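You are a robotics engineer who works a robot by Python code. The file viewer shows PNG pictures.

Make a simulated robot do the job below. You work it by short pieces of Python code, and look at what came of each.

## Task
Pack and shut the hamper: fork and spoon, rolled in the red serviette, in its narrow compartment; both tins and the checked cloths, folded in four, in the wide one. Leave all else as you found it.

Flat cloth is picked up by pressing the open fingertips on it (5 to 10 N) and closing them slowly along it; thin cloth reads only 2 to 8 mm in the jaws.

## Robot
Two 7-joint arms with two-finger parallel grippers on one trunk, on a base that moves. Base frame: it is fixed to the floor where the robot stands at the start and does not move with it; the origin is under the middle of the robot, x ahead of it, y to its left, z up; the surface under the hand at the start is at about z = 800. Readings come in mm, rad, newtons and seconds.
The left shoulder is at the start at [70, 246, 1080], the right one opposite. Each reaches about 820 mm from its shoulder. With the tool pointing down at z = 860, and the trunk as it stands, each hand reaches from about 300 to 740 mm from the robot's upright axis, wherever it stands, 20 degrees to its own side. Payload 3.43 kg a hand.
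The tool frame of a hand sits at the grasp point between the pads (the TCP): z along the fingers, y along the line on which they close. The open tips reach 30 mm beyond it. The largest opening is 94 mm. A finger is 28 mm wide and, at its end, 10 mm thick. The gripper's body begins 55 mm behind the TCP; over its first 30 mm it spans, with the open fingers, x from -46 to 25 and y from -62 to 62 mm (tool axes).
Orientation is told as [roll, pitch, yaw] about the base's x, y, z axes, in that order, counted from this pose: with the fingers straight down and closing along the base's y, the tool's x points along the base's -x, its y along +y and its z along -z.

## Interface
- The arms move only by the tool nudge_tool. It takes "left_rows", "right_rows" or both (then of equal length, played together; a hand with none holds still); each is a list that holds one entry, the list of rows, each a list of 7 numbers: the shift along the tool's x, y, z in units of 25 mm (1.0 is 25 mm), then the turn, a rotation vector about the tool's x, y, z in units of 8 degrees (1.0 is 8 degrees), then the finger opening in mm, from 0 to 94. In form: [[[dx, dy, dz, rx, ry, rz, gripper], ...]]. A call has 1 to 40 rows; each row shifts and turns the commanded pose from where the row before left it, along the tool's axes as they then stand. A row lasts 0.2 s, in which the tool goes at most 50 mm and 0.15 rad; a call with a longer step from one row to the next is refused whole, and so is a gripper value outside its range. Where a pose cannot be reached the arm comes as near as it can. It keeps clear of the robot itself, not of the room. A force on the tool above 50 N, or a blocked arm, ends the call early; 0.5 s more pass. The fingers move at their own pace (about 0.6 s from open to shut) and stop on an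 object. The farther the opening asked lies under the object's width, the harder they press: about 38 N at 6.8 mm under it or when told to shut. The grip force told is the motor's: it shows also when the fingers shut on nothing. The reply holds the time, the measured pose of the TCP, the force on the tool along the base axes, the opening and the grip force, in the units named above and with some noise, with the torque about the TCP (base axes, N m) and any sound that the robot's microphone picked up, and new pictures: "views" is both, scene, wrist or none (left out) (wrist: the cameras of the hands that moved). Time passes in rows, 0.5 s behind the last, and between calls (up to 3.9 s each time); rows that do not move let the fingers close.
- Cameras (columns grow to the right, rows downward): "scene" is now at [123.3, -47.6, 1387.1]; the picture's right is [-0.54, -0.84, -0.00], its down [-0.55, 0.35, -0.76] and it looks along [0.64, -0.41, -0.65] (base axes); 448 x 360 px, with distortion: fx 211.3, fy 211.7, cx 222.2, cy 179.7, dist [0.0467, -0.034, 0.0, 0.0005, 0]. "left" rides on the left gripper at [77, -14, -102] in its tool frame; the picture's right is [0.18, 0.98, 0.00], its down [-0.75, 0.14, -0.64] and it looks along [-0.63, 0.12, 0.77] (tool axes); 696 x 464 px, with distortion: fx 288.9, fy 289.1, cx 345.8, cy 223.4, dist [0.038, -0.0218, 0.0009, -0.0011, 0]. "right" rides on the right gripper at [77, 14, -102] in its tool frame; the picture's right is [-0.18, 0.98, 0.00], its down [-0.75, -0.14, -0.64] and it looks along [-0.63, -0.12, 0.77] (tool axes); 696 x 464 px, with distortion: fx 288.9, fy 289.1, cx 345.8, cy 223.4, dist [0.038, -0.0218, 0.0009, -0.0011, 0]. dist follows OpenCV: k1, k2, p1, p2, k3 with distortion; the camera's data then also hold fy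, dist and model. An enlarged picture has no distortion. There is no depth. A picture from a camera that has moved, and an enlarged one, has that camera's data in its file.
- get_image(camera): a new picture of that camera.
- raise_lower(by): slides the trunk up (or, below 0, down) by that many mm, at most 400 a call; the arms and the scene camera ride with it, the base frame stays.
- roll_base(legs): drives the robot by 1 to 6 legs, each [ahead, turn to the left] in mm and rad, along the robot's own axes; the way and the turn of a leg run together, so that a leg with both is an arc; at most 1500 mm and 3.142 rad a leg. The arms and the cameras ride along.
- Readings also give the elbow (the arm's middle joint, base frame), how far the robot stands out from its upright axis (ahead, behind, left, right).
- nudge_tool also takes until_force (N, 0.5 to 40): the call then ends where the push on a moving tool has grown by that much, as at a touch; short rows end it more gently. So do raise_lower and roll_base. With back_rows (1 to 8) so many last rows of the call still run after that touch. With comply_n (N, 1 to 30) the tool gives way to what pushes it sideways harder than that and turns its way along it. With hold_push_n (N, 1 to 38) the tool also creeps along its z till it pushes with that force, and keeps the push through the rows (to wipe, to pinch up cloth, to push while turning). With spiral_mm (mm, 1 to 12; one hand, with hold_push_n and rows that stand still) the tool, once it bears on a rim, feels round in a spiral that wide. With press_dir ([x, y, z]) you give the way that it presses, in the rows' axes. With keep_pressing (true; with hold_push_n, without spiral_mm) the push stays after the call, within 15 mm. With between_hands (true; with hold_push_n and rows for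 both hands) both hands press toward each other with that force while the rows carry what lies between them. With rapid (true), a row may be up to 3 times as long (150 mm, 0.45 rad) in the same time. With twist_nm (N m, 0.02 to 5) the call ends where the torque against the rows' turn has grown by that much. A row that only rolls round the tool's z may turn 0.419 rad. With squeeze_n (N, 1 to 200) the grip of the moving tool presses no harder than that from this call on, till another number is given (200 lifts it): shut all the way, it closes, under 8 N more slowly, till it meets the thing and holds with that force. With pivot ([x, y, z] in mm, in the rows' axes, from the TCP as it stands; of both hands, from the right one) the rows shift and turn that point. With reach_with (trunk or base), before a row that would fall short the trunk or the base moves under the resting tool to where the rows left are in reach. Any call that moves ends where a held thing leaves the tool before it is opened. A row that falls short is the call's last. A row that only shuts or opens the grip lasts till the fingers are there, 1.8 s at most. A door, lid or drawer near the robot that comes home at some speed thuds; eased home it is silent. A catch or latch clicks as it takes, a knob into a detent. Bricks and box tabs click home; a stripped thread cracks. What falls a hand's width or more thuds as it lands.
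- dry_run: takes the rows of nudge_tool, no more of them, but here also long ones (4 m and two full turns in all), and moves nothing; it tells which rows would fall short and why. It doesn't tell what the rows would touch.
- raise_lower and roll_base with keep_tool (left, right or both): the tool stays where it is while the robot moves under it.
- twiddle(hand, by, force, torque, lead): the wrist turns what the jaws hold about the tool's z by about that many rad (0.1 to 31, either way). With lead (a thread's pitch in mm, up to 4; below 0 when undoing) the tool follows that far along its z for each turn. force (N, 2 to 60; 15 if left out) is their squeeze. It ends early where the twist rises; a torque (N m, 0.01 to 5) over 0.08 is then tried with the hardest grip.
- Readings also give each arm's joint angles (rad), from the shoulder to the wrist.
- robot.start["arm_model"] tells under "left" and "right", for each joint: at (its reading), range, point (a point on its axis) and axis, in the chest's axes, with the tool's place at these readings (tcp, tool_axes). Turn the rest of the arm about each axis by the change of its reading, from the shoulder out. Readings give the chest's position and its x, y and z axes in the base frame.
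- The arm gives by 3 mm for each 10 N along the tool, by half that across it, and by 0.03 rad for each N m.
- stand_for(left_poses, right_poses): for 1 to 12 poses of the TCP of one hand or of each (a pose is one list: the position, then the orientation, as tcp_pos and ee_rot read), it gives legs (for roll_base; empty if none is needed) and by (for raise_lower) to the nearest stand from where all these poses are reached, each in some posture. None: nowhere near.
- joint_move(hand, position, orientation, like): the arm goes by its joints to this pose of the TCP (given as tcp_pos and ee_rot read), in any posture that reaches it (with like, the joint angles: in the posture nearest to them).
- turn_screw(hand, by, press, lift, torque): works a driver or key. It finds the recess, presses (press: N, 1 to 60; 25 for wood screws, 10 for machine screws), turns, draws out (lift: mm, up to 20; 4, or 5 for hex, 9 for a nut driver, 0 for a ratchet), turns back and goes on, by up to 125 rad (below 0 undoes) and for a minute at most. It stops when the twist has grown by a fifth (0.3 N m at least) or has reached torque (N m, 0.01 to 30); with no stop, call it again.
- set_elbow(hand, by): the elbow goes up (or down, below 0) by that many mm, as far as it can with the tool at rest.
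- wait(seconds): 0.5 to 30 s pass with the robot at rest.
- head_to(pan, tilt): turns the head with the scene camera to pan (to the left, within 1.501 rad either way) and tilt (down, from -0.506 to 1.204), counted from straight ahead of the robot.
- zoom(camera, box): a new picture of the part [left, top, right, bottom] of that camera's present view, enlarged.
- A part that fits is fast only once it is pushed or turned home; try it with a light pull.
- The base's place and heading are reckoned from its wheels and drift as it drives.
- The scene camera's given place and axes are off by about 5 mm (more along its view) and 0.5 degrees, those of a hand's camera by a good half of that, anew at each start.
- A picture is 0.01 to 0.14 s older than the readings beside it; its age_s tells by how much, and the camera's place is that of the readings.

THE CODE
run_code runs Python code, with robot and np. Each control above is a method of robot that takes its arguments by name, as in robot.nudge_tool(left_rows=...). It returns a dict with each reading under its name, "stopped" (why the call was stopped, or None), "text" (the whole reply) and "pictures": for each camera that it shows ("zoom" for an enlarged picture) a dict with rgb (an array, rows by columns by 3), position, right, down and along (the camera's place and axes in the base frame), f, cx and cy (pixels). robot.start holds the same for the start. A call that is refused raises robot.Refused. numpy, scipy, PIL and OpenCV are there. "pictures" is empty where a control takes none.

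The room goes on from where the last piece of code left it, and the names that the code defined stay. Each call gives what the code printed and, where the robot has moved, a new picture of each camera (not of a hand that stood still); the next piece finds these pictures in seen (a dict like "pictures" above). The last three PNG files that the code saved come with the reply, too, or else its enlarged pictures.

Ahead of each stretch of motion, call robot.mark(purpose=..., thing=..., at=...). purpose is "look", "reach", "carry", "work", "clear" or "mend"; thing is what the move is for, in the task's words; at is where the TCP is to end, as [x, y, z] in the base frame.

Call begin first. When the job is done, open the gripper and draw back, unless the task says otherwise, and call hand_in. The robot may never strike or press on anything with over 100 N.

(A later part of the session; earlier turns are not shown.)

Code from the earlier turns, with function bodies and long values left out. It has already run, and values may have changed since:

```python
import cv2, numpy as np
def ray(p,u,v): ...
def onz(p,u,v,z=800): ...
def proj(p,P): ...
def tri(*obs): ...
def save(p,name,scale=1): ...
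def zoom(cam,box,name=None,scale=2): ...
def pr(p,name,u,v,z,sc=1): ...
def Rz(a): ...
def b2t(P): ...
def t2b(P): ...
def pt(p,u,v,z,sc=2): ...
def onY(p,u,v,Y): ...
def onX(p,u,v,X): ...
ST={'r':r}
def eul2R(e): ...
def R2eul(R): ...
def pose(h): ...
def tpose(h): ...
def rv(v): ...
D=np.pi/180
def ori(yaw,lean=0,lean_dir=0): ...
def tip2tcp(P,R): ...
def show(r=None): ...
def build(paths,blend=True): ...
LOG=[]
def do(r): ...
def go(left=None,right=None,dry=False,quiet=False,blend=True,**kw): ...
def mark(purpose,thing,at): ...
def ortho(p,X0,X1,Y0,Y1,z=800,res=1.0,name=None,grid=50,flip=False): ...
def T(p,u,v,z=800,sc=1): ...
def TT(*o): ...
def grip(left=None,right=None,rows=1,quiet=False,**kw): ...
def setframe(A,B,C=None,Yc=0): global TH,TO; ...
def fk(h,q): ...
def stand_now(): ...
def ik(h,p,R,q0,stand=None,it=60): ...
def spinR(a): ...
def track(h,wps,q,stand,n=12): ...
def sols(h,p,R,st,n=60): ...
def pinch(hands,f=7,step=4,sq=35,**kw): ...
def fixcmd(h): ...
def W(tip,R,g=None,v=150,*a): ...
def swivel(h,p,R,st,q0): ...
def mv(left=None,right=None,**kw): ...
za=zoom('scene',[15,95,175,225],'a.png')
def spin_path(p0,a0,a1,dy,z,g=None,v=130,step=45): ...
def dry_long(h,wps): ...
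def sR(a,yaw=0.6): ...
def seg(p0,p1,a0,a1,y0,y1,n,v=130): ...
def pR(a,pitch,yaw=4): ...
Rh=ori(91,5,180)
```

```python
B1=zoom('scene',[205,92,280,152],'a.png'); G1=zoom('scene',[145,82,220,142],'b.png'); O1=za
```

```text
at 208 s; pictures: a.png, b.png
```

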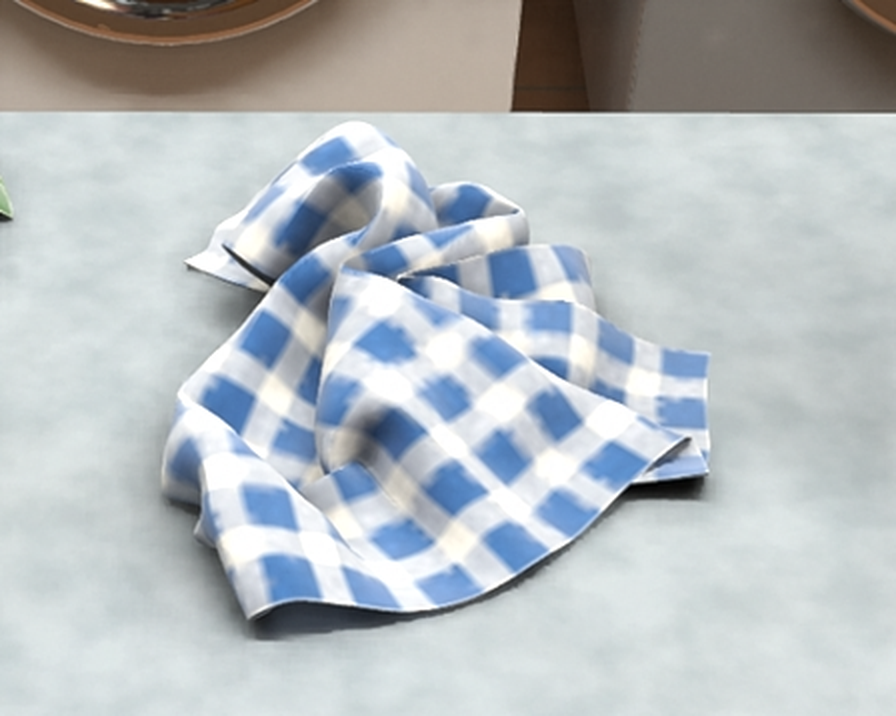

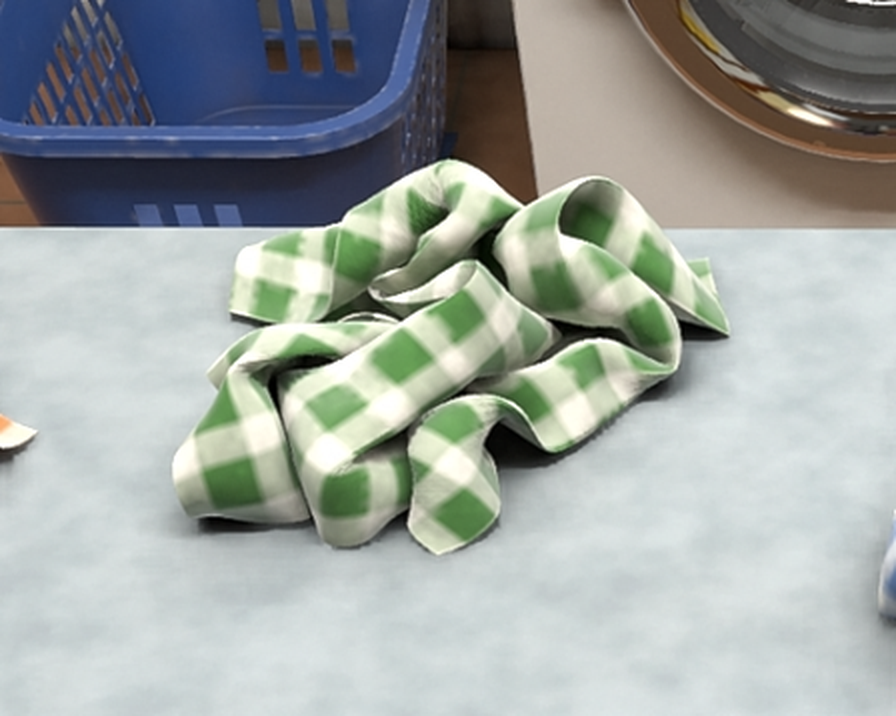

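```python
mark('reach','blue checked cloth',[290,401,986])
r=do(robot.roll_base(legs=[[220,0]])); ST['cmd']={}; show()
S6=seen['scene'] if False else r['pictures']['scene']
B2=zoom('scene',[200,112,300,192],'a.png'); G2=zoom('scene',[125,100,215,172],'b.png'); O2=zoom('scene',[40,105,150,193],'c.png')
```

```text
left tcp [ 364.9 1083.7  961.5] tip [ 365.  1083.6  931.5] z [   0.   -0. -100.] x [-100.    1.   -0.] w 44.5 gf 0.2 F [-0.5  0.6  0.7] q [2.27, 0.6, 0.64, 1.35, -0.44, -1.54, 0.83] elb [  54.2 1186.5 1223. ]
right tcp [288.  396.  987.2] tip [288.2 395.9 957.2] z [   1.   -0. -100.] x [-19. -98.   0.] w 40.3 gf 0.0 F [-0.5  0.6 -0.2] q [1.77, 1.17, 1.58, 1.59, -0.72, -2.19, -0.19] elb [ -22.9  289.2 1110. ]
base [-221.1  792.2] 359.2 chest z 1081.8 t 209.6
at 210 s; pictures: scene, right, left, a.png, b.png, c.png
```

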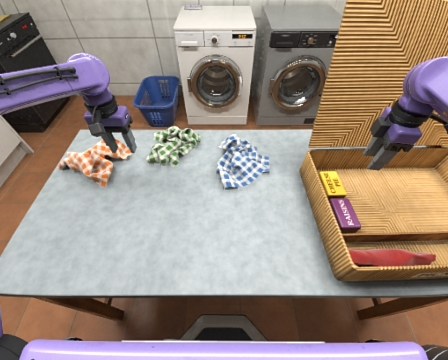

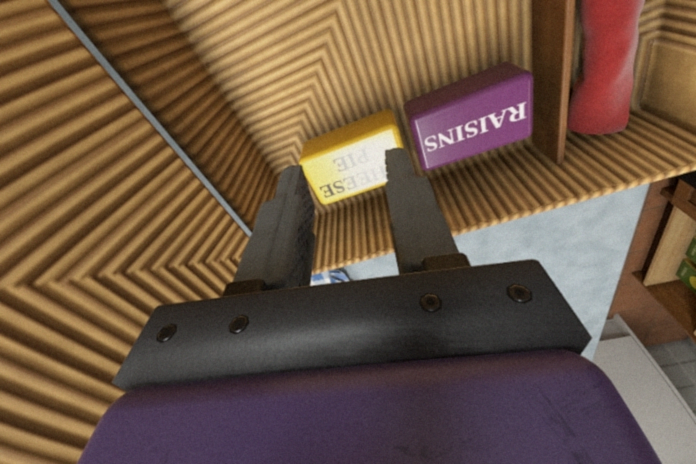

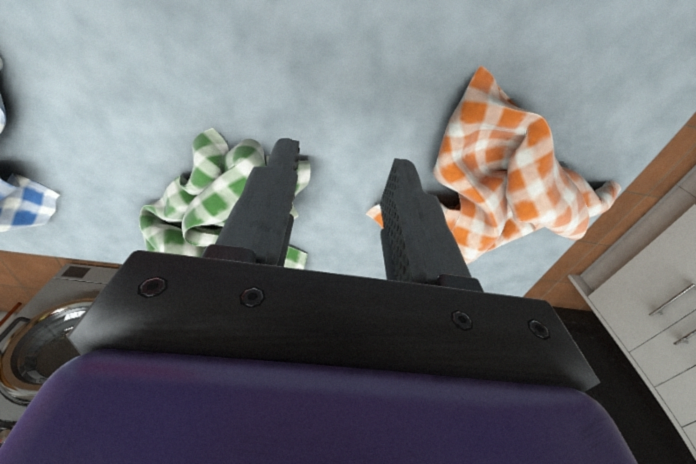

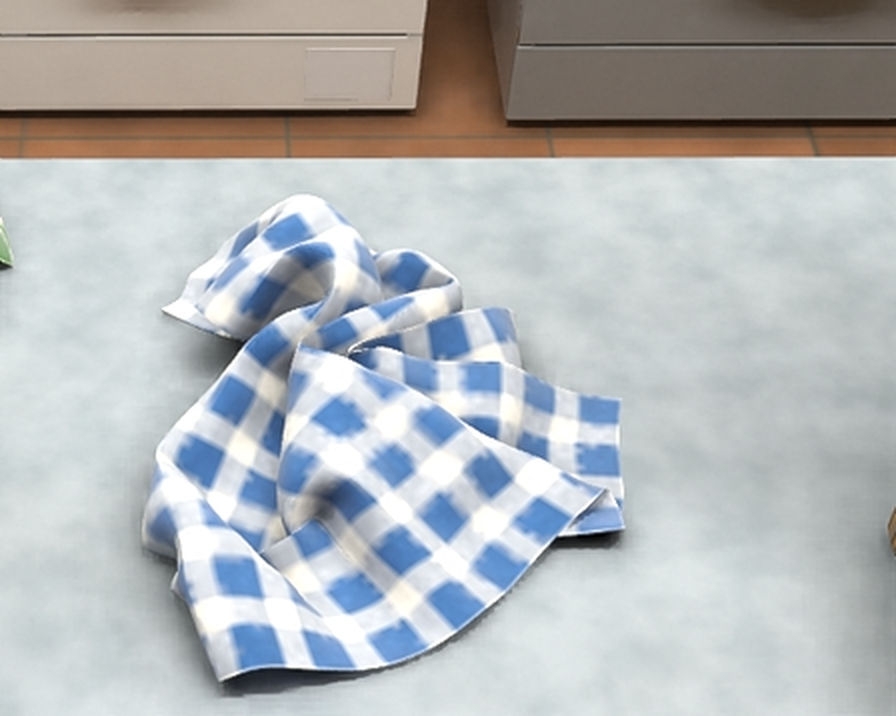

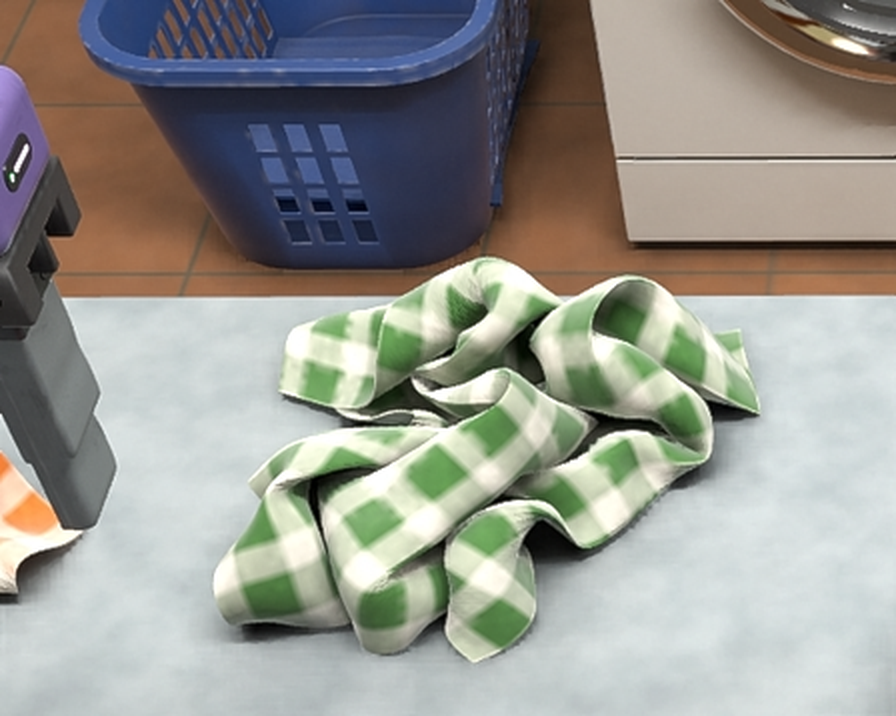

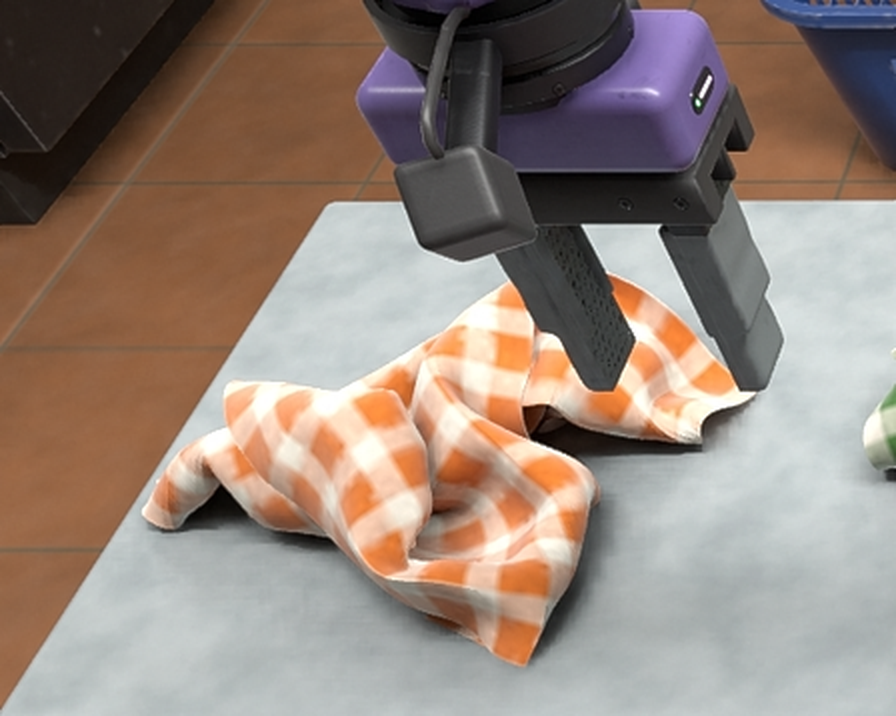

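```python
print('edge',T(S6,10,294),T(S6,440,296),'hamper',T(S6,337,277,800),T(S6,305,151,895))
def t2(p,a,q,b): return TT((p,a[0]/2,a[1]/2),(q,b[0]/2,b[1]/2))
for a,b in[((621,398),(710,352)),((625,530),(710,474)),((608,488),(690,438)),((222,680),(250,619)),((163,311),(186,263)),((172,590),(194,533))]: print(t2(B2,a,B1,b),T(B2,*a,802,2))
print([T(B2,*a,812,2) for a in[(540,520),(510,565),(455,605),(395,645),(330,655)]])
print('green',t2(G2,(475,662),G1,(437,555)),t2(G2,(760,413),G1,(730,335)))
A=T(B2,621,398,802,2)
mark('reach','blue checked cloth',[A[0]-13,A[1]+16,885])
mv(right=[([290,540,985],ori(45),36,200),([400,618,930],ori(5),28,200),([A[0]-13,A[1]+16,880],ori(0),24,130)],
   left=[([330,1080,970],ori(0),44,200),([290,1070,980],ori(0),44,200),([260,1060,990],ori(0),44,200)],views='both')
```

```text
edge [   7.6 1305.3  800. ] [ -6.6 266.  800. ] hamper [ 41.5 502.2 800. ] [395.4 520.9 895. ]
(array([462. , 609.7, 804. ]), [0.4, 0.4]) [463.9 609.4 802. ]
(array([381.5, 621.2, 813.1]), [0.7, 0.7]) [390.9 618.6 802. ]
(array([408.7, 623.5, 807.1]), [0.2, 0.2]) [413.3 622.2 802. ]
(array([315.1, 779.2, 807.1]), [0.3, 0.3]) [318.8 779.5 802. ]
(array([516.3, 801.5, 804.4]), [0.4, 0.4]) [518.9 801.9 802. ]
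(array([357.8, 797.7, 807.2]), [0.3, 0.3]) [362.  798.1 802. ]
[array([387.8, 654.1, 812. ]), array([365. , 668.4, 812. ]), array([345.7, 691.3, 812. ]), array([326.9, 715.3, 812. ]), array([322.5, 739.6, 812. ])]
green (array([418.7, 966.1, 799.5]), [0.1, 0.1]) (array([551. , 868.8, 801. ]), [0.5, 0.5])
left tcp [ 261.5 1060.   988.7] tip [ 261.6 1059.9  958.7] z [   0.   -0. -100.] x [-100.   -0.   -0.] w 44.5 gf 0.0 F [-0.2  0.5  0.6] q [2.62, 0.77, 0.54, 1.84, -0.5, -1.52, 1.05] elb [ -19.6 1227.4 1258. ]
right tcp [452.2 626.3 879.3] tip [452.1 626.3 849.3] z [  -0.   -0. -100.] x [-100.   -0.    0.] w 25.1 gf 0.1 F [-0.2  0.5 -0.4] q [1.62, 0.16, 1.34, 0.58, -0.79, -1.8, 0.95] elb [ 132.9  524.8 1089. ]
base [-220.9  792.2] 359.2 chest z 1080.9 t 213.1
>> left joints allow a turn about the tool's z of: [4.538, -2.967]
>> right joints allow a turn about the tool's z of: [2.094, -4.014]
at 213 s; pictures: scene, right, left
```

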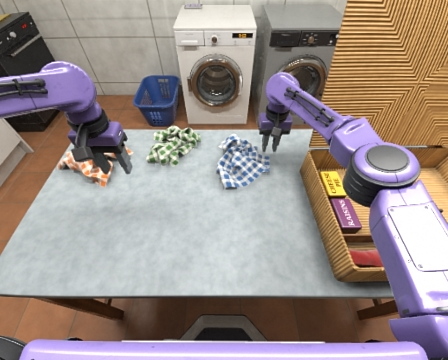

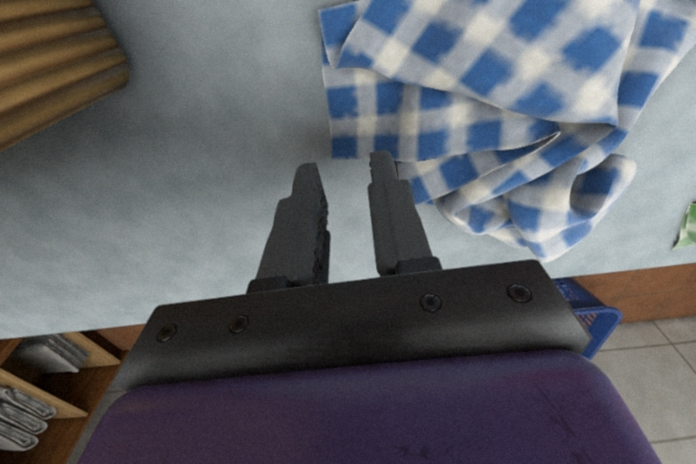

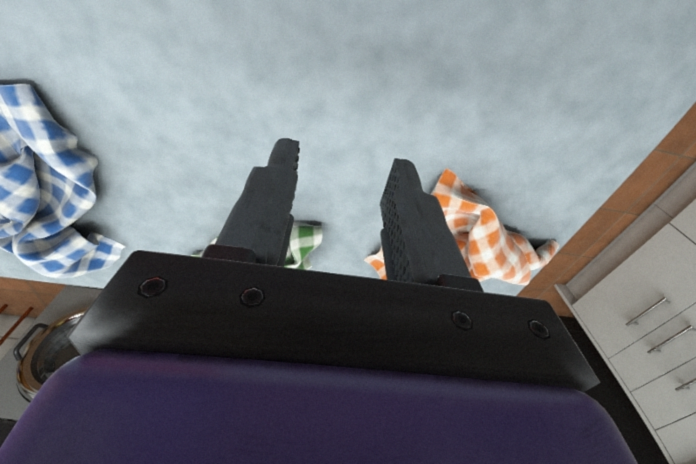

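```python
setframe(onz(S6,440,296,800),onz(S6,10,294,800),onz(S6,305,151,895),515); show()
R15=seen['right']
A=T(R15,331,158,803); a2=T(R15,323,80,805); a3=T(R15,395,160,805); print(A,a2,a3)
yw=np.degrees(np.arctan2(*(A-a2)[1::-1])); print(yw)
Ra=ori(yw); ta=A+Rz(yw*D)@[-13,16,0]; ta[2]=831.5
mark('reach','blue checked cloth',ta)
mv(right=[(ta+[0,0,10],Ra,24,80),(ta,Ra,24,25)],quiet=True)
pinch(['right'],views='both')
```

```text
left tcp [ 257.3 1052.3  988.7] tip [ 257.4 1052.2  958.7] z [   0.   -0. -100.] x [-100.   -1.   -0.] w 44.5 gf 0.0 F [-0.2  0.5  0.6] q [2.62, 0.77, 0.54, 1.84, -0.5, -1.52, 1.05] elb [ -26.1 1215.8 1258. ]
right tcp [453.8 621.2 879.3] tip [453.8 621.2 849.3] z [  -0.   -0. -100.] x [-100.   -2.    0.] w 25.1 gf 0.1 F [-0.2  0.5 -0.4] q [1.62, 0.16, 1.34, 0.58, -0.79, -1.8, 0.95] elb [ 135.9  515.4 1089. ]
base [-221.4  777.9] 359.9 chest z 1080.9 t 213.1
>> left joints allow a turn about the tool's z of: [4.538, -2.967]
>> right joints allow a turn about the tool's z of: [2.094, -4.014]
[465.1 608.9 803. ] [416.6 614.2 805. ] [472.6 651.2 805. ]
-6.326381570598739
left tcp [ 256.4 1052.5  989.1] tip [ 256.5 1052.4  959.1] z [   0.   -0. -100.] x [-100.   -1.   -0.] w 44.5 gf 0.1 F [-0.   0.5  0.5] q [2.62, 0.77, 0.54, 1.84, -0.5, -1.52, 1.05] elb [ -26.1 1215.8 1258. ]
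right tcp [454.2 626.6 831.5] tip [454.4 626.7 801.5] z [   0.    0. -100.] x [-99.  12.  -0.] w 0.0 gf 29.8 F [ 0.1 -0.   6.8] q [1.55, 0.12, 1.28, 0.51, -0.81, -1.69, 1.01] elb [ 136.2  528.8 1067. ]
base [-221.4  777.9] 359.9 chest z 1080.9 t 218.8
>> left_mean force: [-0.14, -0.73, 0.42]
>> right_mean force: [-0.19, -0.29, 6.55]
>> right joints allow a turn about the tool's z of: [2.094, -4.014]
at 219 s; pictures: scene, right
```

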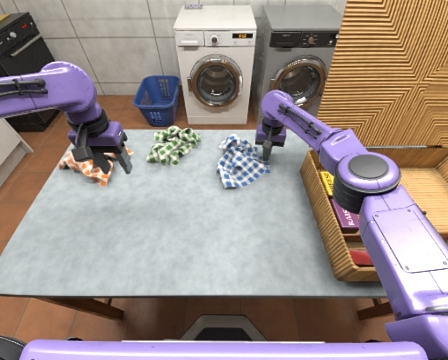

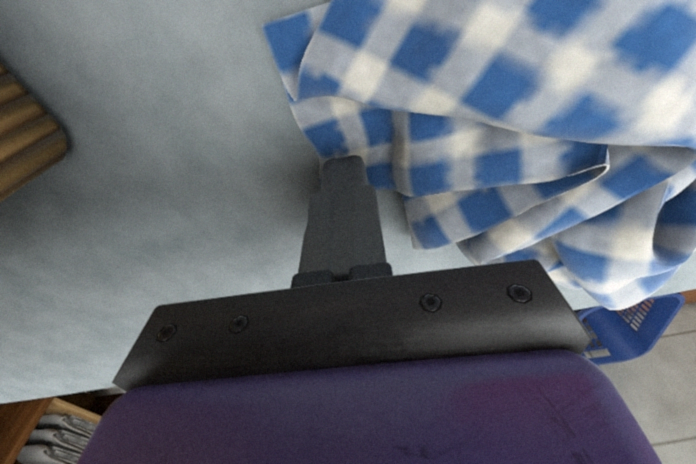

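```python
q1=zoom('right',[260,70,440,220],'a.png',1.4); q2=zoom('scene',[230,125,305,185],'b.png')
```

```text
at 219 s; pictures: a.png, b.png
```

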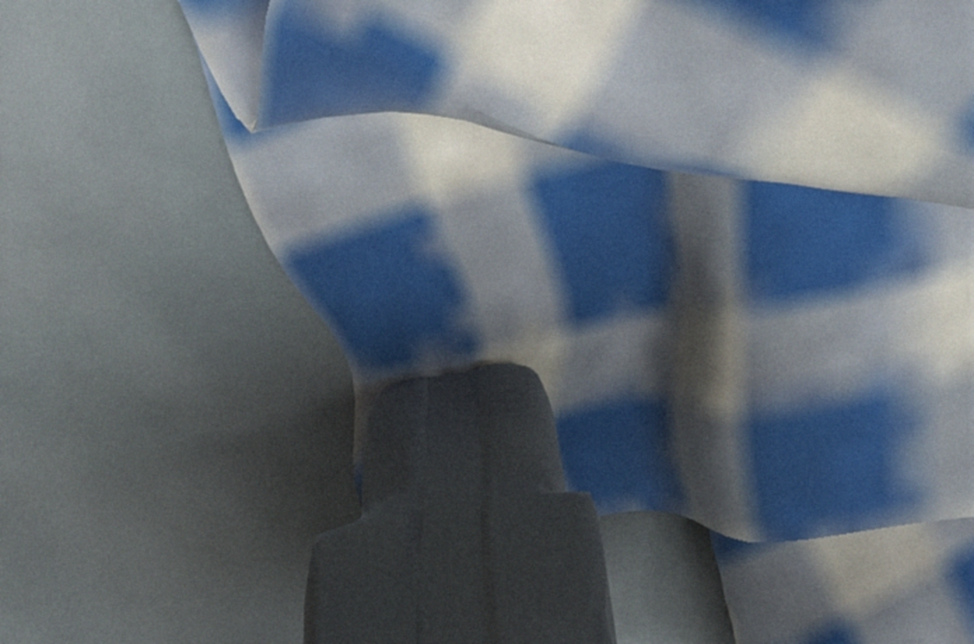

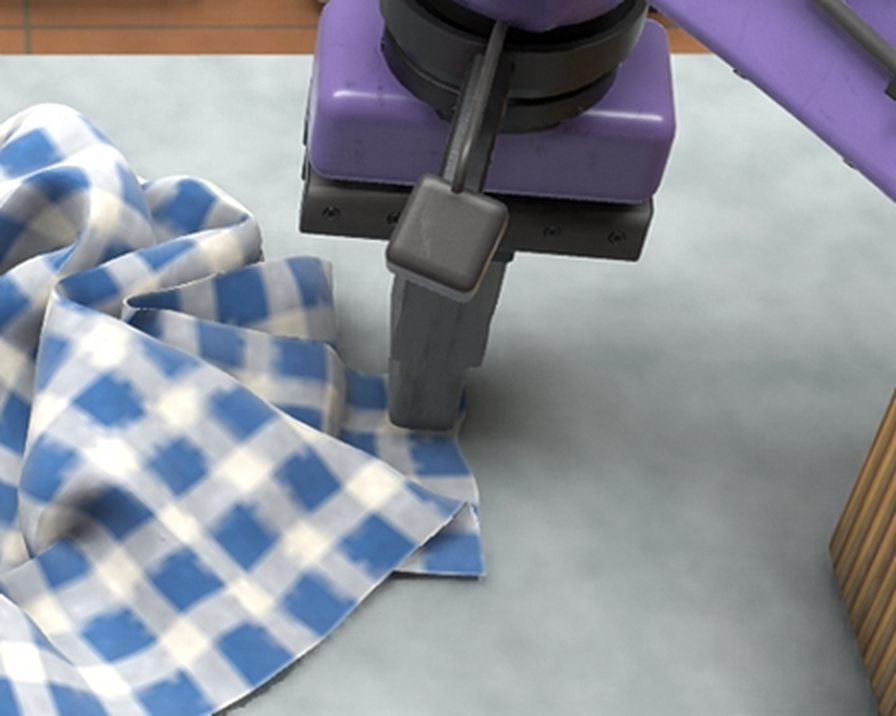

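```python
print('edge',T(q2,466,400,802,2),T(q2,458,432,802,2),'ridge',T(q2,345,372,803,2),T(q2,330,347,812,2),T(q2,340,440,803,2),'hem2',T(q2,385,376,802,2))
print(T(q1,355,375,802,1.4),T(q1,670,330,803,1.4),T(q1,745,330,810,1.4),T(q1,640,512,802,1.4))
```

```text
edge [454.9 608.1 802. ] [441.2 612.3 802. ] ridge [466.  644.8 803. ] [467.9 650.5 812. ] [436.7 649.3 803. ] hem2 [465.3 632.2 802. ]
[440.1 617.1 802. ] [444.9 652.9 803. ] [443.8 660.3 810. ] [468.4 644.5 802. ]
at 219 s; pictures: none, as the robot has not moved
```

```python
fixcmd('right')
mark('mend','blue checked cloth',[453,644,831.5])
mv(right=[([454,627,846],Ra,4,60),([453,644,848],Ra,46,60,0.6),([453,644,832],Ra,46,40)],quiet=True)
pinch(['right'],f=8,views='both')
q1=zoom('right',[260,70,440,220],'a.png',1.4)
```

```text
left tcp [ 256.2 1053.1  988.8] tip [ 256.3 1053.   958.8] z [   0.   -0. -100.] x [-100.   -1.   -0.] w 44.5 gf 0.0 F [-0.5  1.   0.6] q [2.62, 0.77, 0.54, 1.84, -0.5, -1.52, 1.05] elb [ -26.6 1216.7 1257. ]
right tcp [452.6 644.1 832.7] tip [452.6 644.1 802.7] z [  -0.    0. -100.] x [-99.  11.   0.] w 0.0 gf 29.4 F [0.  1.1 7.8] q [1.55, 0.06, 1.25, 0.47, -0.78, -1.7, 1.01] elb [ 136.5  544.4 1066. ]
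base [-221.4  777.9] 359.9 chest z 1080.9 t 225.6
>> left_mean force: [-0.01, -1.04, 0.74]
>> right_mean force: [-0.39, -1.02, 7.55]
>> right joints allow a turn about the tool's z of: [2.094, -4.014]
at 226 s; pictures: scene, right, a.png
```

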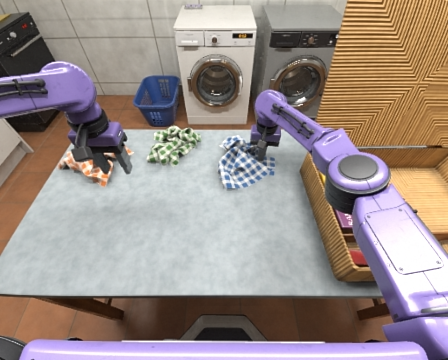

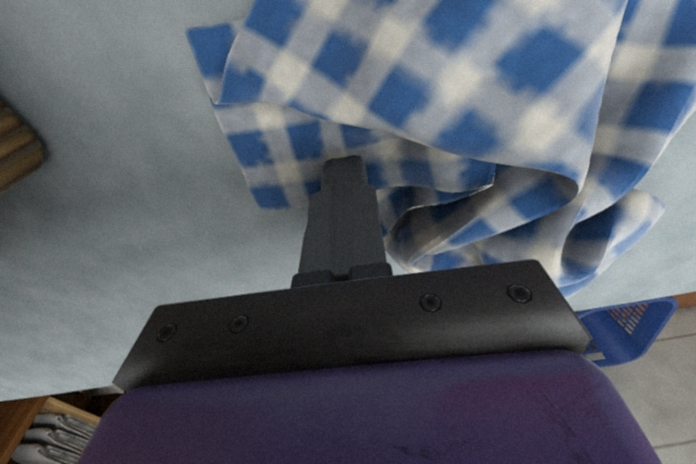

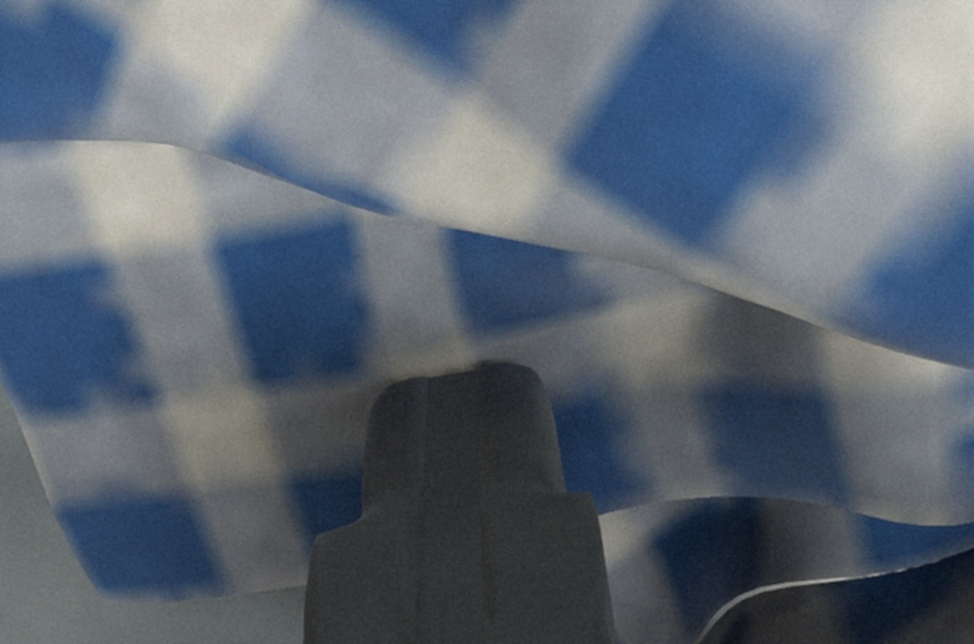

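```python
R16=seen['right']
for l in LOG:
    if 'right_mean force' in l and ('6.55' in l or '7.55' in l or '6.92' in l): print([x for x in l.split('\n') if 'torque' in x])
print('corner',T(R16,257,208,802),'hem1',T(R16,215,108,803),'hem2',T(R16,308,206,802),T(R16,380,188,805),'upper fold',T(R16,222,103,812),T(R16,300,110,815))
q2=zoom('scene',[215,125,295,190],'b.png')
```

```text
['left_torque: [0.2, -0.12, 0.01]', 'right_torque: [-0.04, 0.06, 0.0]']
['left_torque: [0.06, -0.05, 0.0]', 'right_torque: [0.04, 0.0, 0.02]']
['left_torque: [0.15, 0.0, 0.0]', 'right_torque: [-0.02, 0.03, 0.01]']
corner [458.4 589.  802. ] hem1 [402.9 598.4 803. ] hem2 [465.5 617.4 802. ] [463.4 659.5 805. ] upper fold [400.2 606.9 812. ] [411. 637. 815.]
at 226 s; pictures: b.png
```

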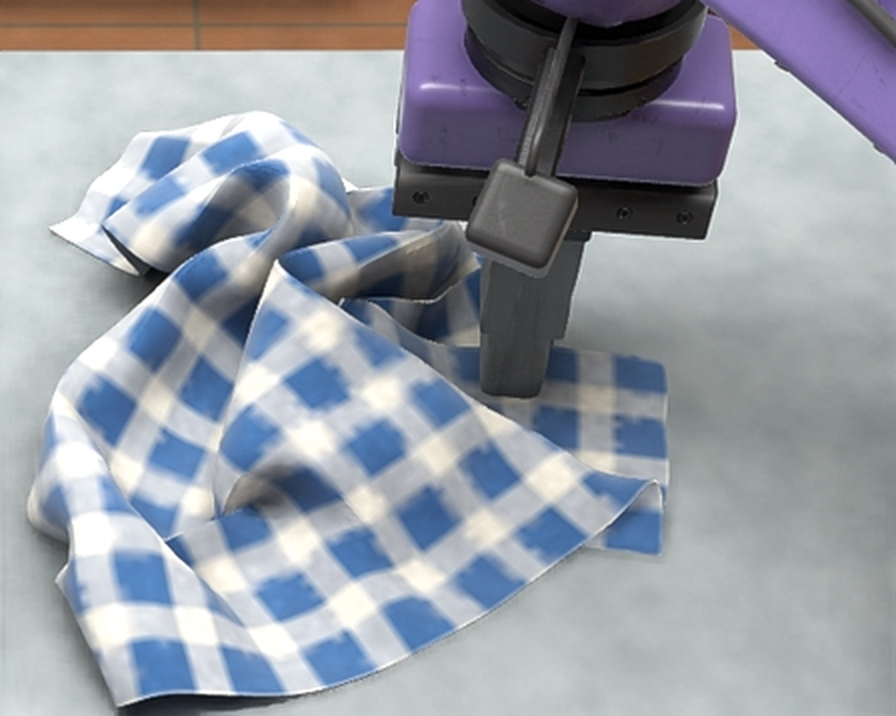

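```python
def tq(h):
    r=ST['r']; p,R=pose(h); return R.T@np.array(r[h+'_torque']), R.T@np.array(r[h+'_wrist_force'])
def meantq(h,n=3):
    out=[]
    for k in range(n):
        r=robot.get_image(camera='scene')
        if h+'_torque' in r:
            R=eul2R(r[h+'_ee_rot']); out.append(np.r_[R.T@np.array(r[h+'_torque'])*1000,R.T@np.array(r[h+'_wrist_force'])])
    return np.mean(out,0) if out else None
def press(hands,f=8,rows=4,**kw):
    a={h+'_rows':[[[0,0,0,0,0,0,float(ST['g'][h])]]*rows] for h in hands}
    for h in hands: ST['cmd'].pop(h,None)
    return do(robot.nudge_tool(**a,hold_push_n=f,**kw))
fixcmd('right')
Ra=ori(-9.5); ta=np.array([458.4,589,0])+Rz(-9.5*D)@[-13,29,0]; ta[2]=832.5
mark('mend','blue checked cloth',ta)
mv(right=[([452,642,846],Ra,4,60),(ta+[0,0,14],Ra,38,60,0.6),(ta+[0,0,2],Ra,38,40)],quiet=True)
t0=tq('right'); print('free',t0[0]*1000,t0[1],meantq('right'))
press(['right'],f=9); t1=tq('right'); print('pressed',t1[0]*1000,t1[1],meantq('right')); show()
```

```text
free [  63.9 -118.   -20. ] [ 0.7  1.  -1.5] None
pressed [-145.2  -32.5  -59.6] [ 1.3  0.4 -9. ] None
left tcp [ 256.3 1052.7  988.8] tip [ 256.4 1052.6  958.8] z [   0.   -0. -100.] x [-100.   -1.   -0.] w 44.5 gf 0.0 F [-0.7  0.6  1.2] q [2.62, 0.77, 0.54, 1.84, -0.5, -1.52, 1.05] elb [ -26.1 1215.8 1257. ]
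right tcp [450.2 619.  832.3] tip [450.4 619.1 802.3] z [   0.    0. -100.] x [-99.  17.  -0.] w 38.0 gf 0.1 F [-1.3  0.6  9. ] q [1.58, 0.17, 1.22, 0.6, -0.77, -1.65, 1.07] elb [ 135.9  513.1 1075. ]
base [-221.4  777.9] 359.9 chest z 1081.0 t 228.6
>> left_mean force: [0.26, -0.8, 0.97]
>> right_mean force: [0.15, -0.7, 5.33]
>> right joints allow a turn about the tool's z of: [2.094, -4.189]
at 229 s; pictures: scene, right
```

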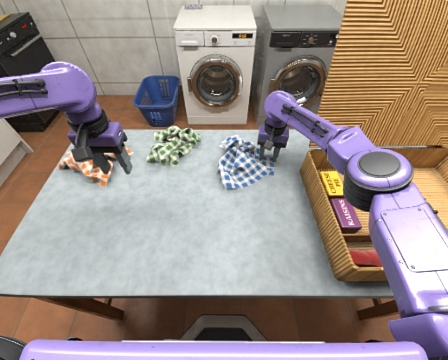

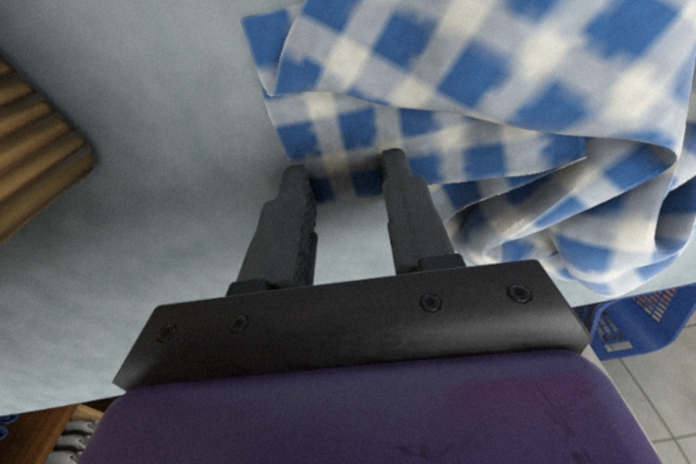

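```python
mark('mend','blue checked cloth',ta)
e0=ST['r']['right_ee_rot']
try:
    press(['right'],f=9,rows=6,comply_n=1); t1=tq('right'); print('pressed',t1[0]*1000,t1[1],e0,ST['r']['right_ee_rot']); show()
except robot.Refused as e: print(e)
```

```text
pressed [ -2.5  14.6 -29.7] [ 0.3  0.2 -8.9] [0.005, -0.004, 2.531] [0.021, -0.002, 2.532]
left tcp [ 256.1 1052.7  989. ] tip [ 256.2 1052.6  959. ] z [   1.   -0. -100.] x [-100.   -1.   -0.] w 44.5 gf 0.1 F [-0.4  0.4  0.8] q [2.62, 0.77, 0.54, 1.84, -0.5, -1.52, 1.05] elb [ -26.1 1215.8 1257. ]
right tcp [450.2 618.6 831.9] tip [450.4 619.2 801.9] z [   1.    2. -100.] x [-99.  16.  -0.] w 38.0 gf 0.2 F [-0.4  0.1  8.9] q [1.58, 0.18, 1.22, 0.61, -0.77, -1.64, 1.06] elb [ 135.4  509.6 1075. ]
base [-221.4  777.9] 359.9 chest z 1080.9 t 230.0
>> left_mean force: [0.18, -0.76, 1.0]
>> right_mean force: [0.42, -0.75, 8.72]
>> right joints allow a turn about the tool's z of: [2.094, -4.189]
at 230 s; pictures: scene
```

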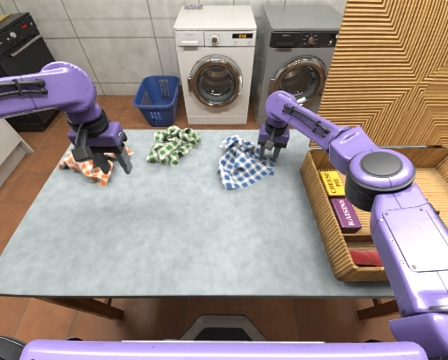

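```python
def pinch(hands,f=9,step=3.5,sq=35,lead=6,**kw):
    a={}; n=max(int(np.ceil(ST['g'][h]/step)) for h in hands)
    for h in hands:
        g0=ST['g'][h]; gs=[g0]*lead+list(np.linspace(g0,0,n+1)[1:])+[0]
        a[h+'_rows']=[[[0,0,0,0,0,0,float(g)] for g in gs]]; ST['g'][h]=0.; ST['cmd'].pop(h,None)
    kw.setdefault('comply_n',1)
    if kw['comply_n'] is None: kw.pop('comply_n')
    r=do(robot.nudge_tool(**a,hold_push_n=f,squeeze_n=sq,**kw)); show(); return r
pinch(['right'],lead=1,views='both')
q1=zoom('right',[260,70,440,220],'a.png',1.4)
```

```text
left tcp [ 256. 1053.  989.] tip [ 256.2 1052.9  959. ] z [   1.   -0. -100.] x [-100.   -1.   -0.] w 44.5 gf 0.0 F [-0.4  0.4  1. ] q [2.62, 0.77, 0.54, 1.84, -0.5, -1.52, 1.05] elb [ -26.6 1216.7 1257. ]
right tcp [449.9 619.6 831.9] tip [450.3 620.9 801.9] z [   1.    4. -100.] x [-99.  16.  -0.] w 1.9 gf 38.2 F [0.4 0.5 9.8] q [1.59, 0.2, 1.22, 0.64, -0.76, -1.62, 1.05] elb [ 134.8  503.8 1076. ]
base [-221.4  777.9] 359.9 chest z 1080.9 t 233.1
>> left_mean force: [0.21, -0.8, 1.03]
>> right_mean force: [-0.76, -0.96, 8.98]
>> right joints allow a turn about the tool's z of: [2.094, -4.189]
at 233 s; pictures: scene, right, a.png
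```

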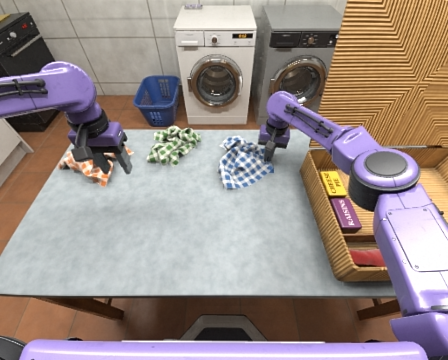

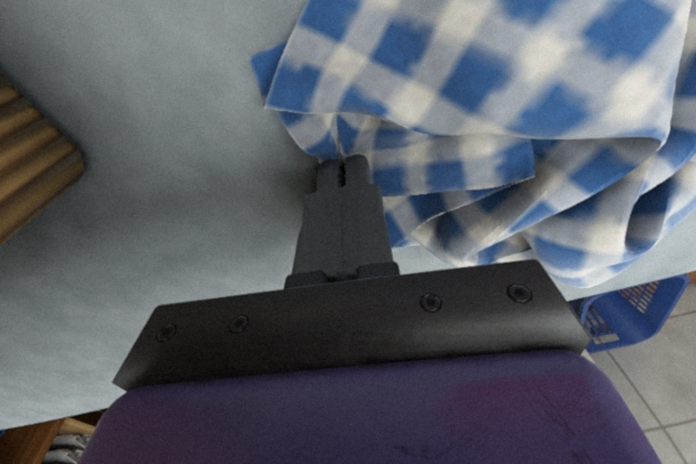

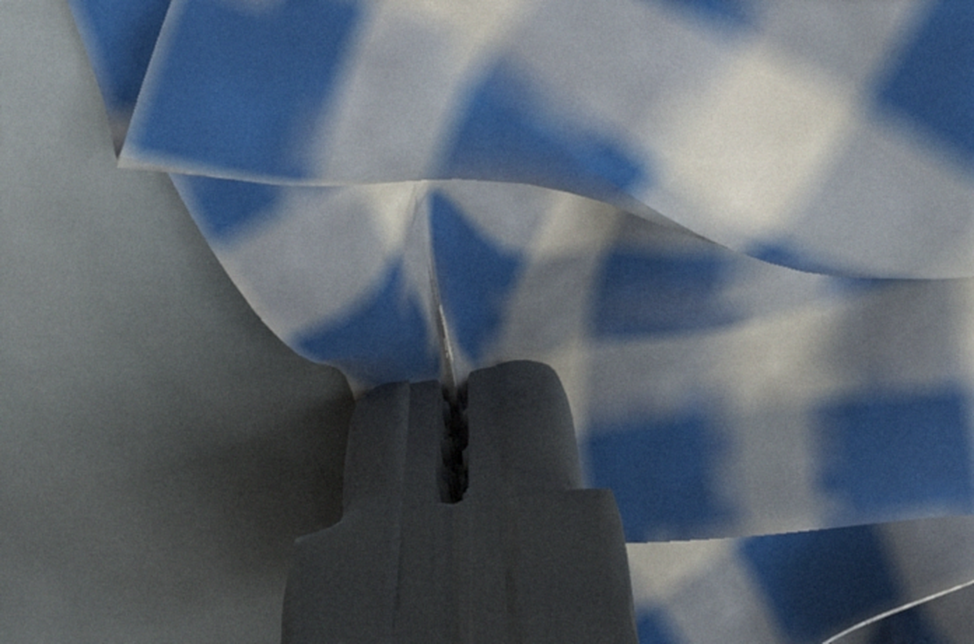

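```python
fixcmd('right')
mark('carry','blue checked cloth',tip2tcp([250,700,1275],ori(-70,55,20)))
mv(right=[W([440,635,900],ori(-15,5,20),None,150),W([340,690,1100],ori(-45,30,20),None,220),W([250,700,1275],ori(-70,55,20),None,200)],views='both')
q2=zoom('scene',[160,0,370,230],'b.png',2.5)
```

```text
left tcp [ 257.2 1052.6  988.4] tip [ 257.3 1052.5  958.4] z [   0.   -0. -100.] x [-100.   -1.   -0.] w 44.5 gf 0.2 F [-0.3  0.2  0.7] q [2.62, 0.77, 0.54, 1.84, -0.5, -1.52, 1.05] elb [ -26.1 1215.8 1257. ]
right tcp [ 228.4  692.4 1291.5] tip [ 251.4  700.7 1274.2] z [ 77.  28. -58.] x [-34.  94.  -0.] w 1.9 gf 38.1 F [-2.   2.6  1. ] q [2.77, 0.75, 1.27, 1.9, -0.9, -1.37, 2.82] elb [ -60.8  356.3 1293. ]
base [-221.4  777.9] 359.9 chest z 1080.9 t 236.9
>> right joints allow a turn about the tool's z of: [0.175, -6.283]
at 237 s; pictures: scene, right, b.png
```

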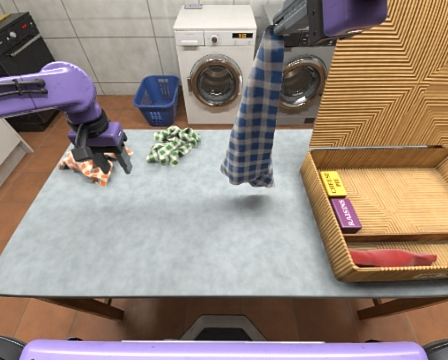

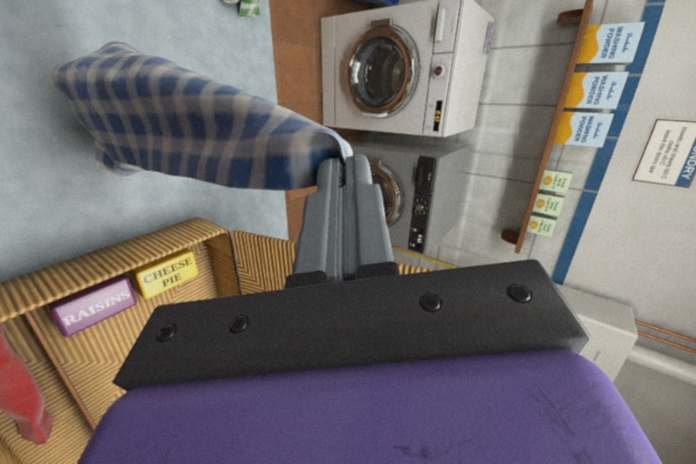

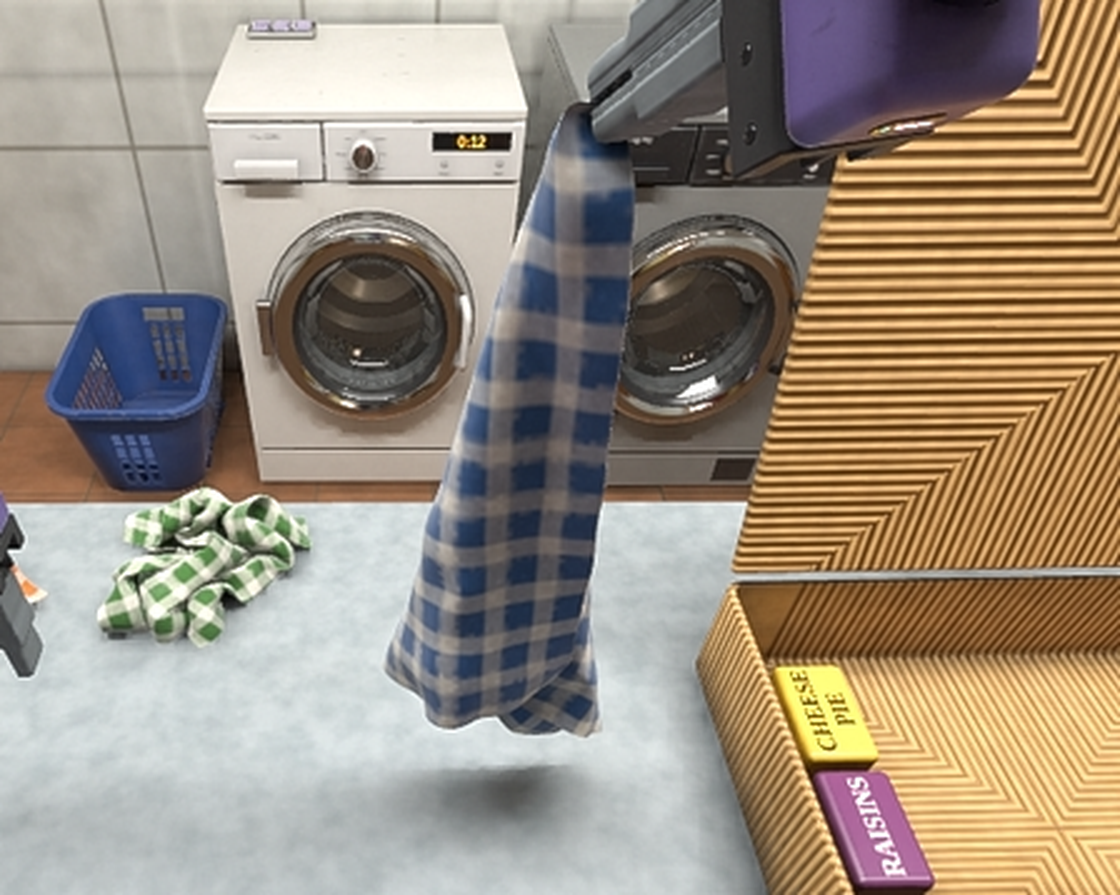

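```python
Rl=ori(90,65,-90)
mark('reach','blue checked cloth',[255,930,985])
for yaw in (90,-90):
    go(left=[([250,1000,985],ori(yaw/2,30,-90),50,200),([255,930,985],ori(yaw,65,-90),50,200)],dry=True)
    print(track('left',[(tpose('left')),([250,1000,985],ori(yaw/2,30,-90)),([255,930,985],ori(yaw,65,-90))],ST['r']['left_joint angles'],stand_now())[-1])
q2=zoom('scene',[205,125,290,200],'b.png',2)
q3=zoom('right',[30,20,210,200],'c.png',1.3)
```

```text
dry 16 rows: ['every row is in reach']
(array([ 2.4,  1. ,  0.6,  1.9,  0.3, -1. ,  1.7]), np.float64(7.293630305538992e-06), array([ -16.4, 1260.8, 1183.5]))
dry 16 rows: ['every row is in reach']
(array([ 1.9,  1.2,  1.1,  1.9, -0.1, -1.1, -1.1]), np.float64(1.9855323920577043e-05), array([ -23.5, 1283.7, 1113.2]))
at 238 s; pictures: scene, b.png, c.png
```

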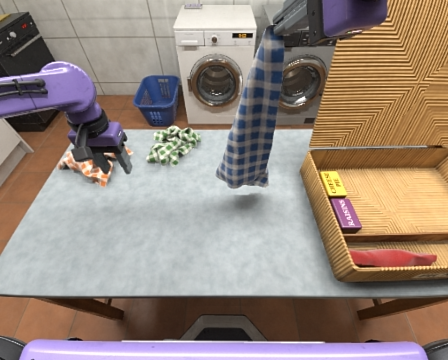

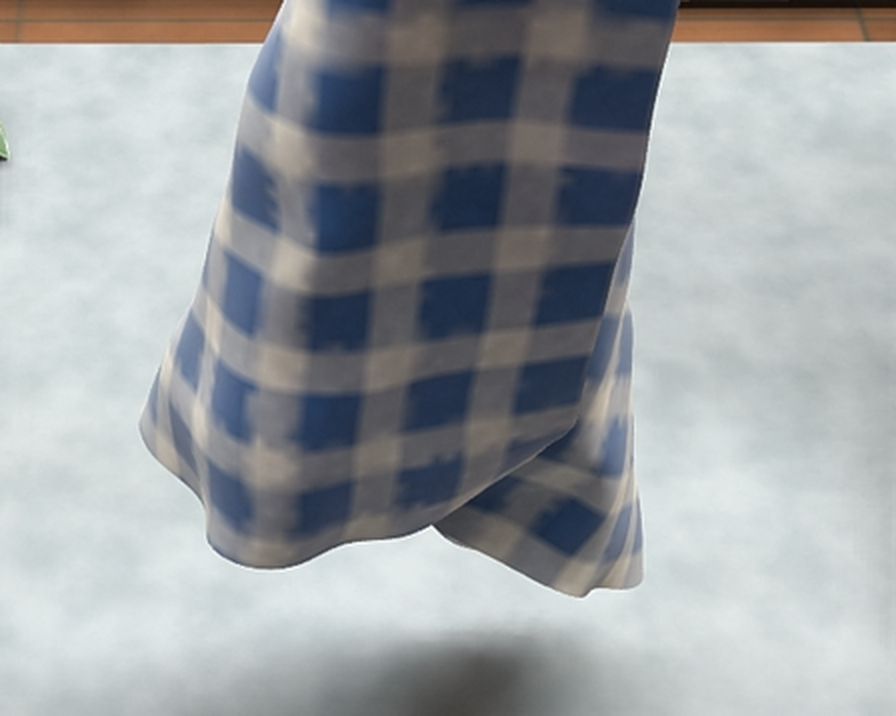

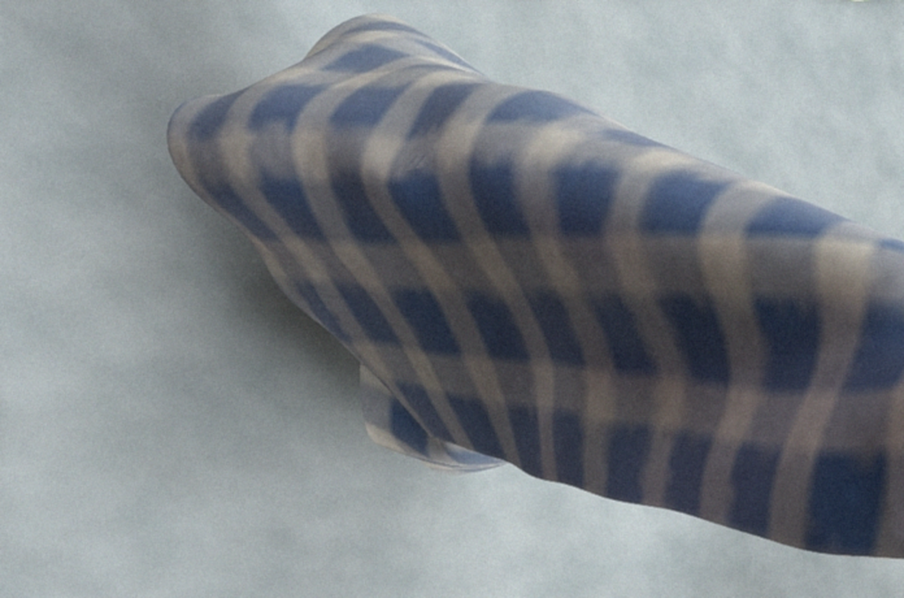

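```python
mv(left=[([265,1010,985],ori(45,30,-90),50,200),([280,950,985],ori(90,65,-90),50,200)],views='both')
q2=zoom('scene',[205,125,290,200],'b.png',2)
q3=zoom('left',[220,0,480,200],'c.png',1.5)
```

```text
left tcp [280.6 950.5 984.7] tip [280.5 923.4 971.9] z [ -0. -90. -43.] x [  0. -43.  90.] w 50.5 gf 0.1 F [-0.5  3.4  0.3] q [2.31, 0.94, 0.58, 1.74, 0.4, -1.13, 1.69] elb [  -4.9 1250.3 1186. ]
right tcp [ 229.1  691.9 1291. ] tip [ 252.   700.3 1273.7] z [ 77.  28. -58.] x [-34.  94.   0.] w 1.9 gf 38.0 F [-1.9  2.8  0.9] q [2.77, 0.76, 1.27, 1.9, -0.9, -1.37, 2.82] elb [ -60.3  355.4 1292. ]
base [-221.4  777.9] 359.9 chest z 1081.2 t 244.9
>> left joints allow a turn about the tool's z of: [5.236, -1.571]
at 245 s; pictures: scene, left, b.png, c.png
```

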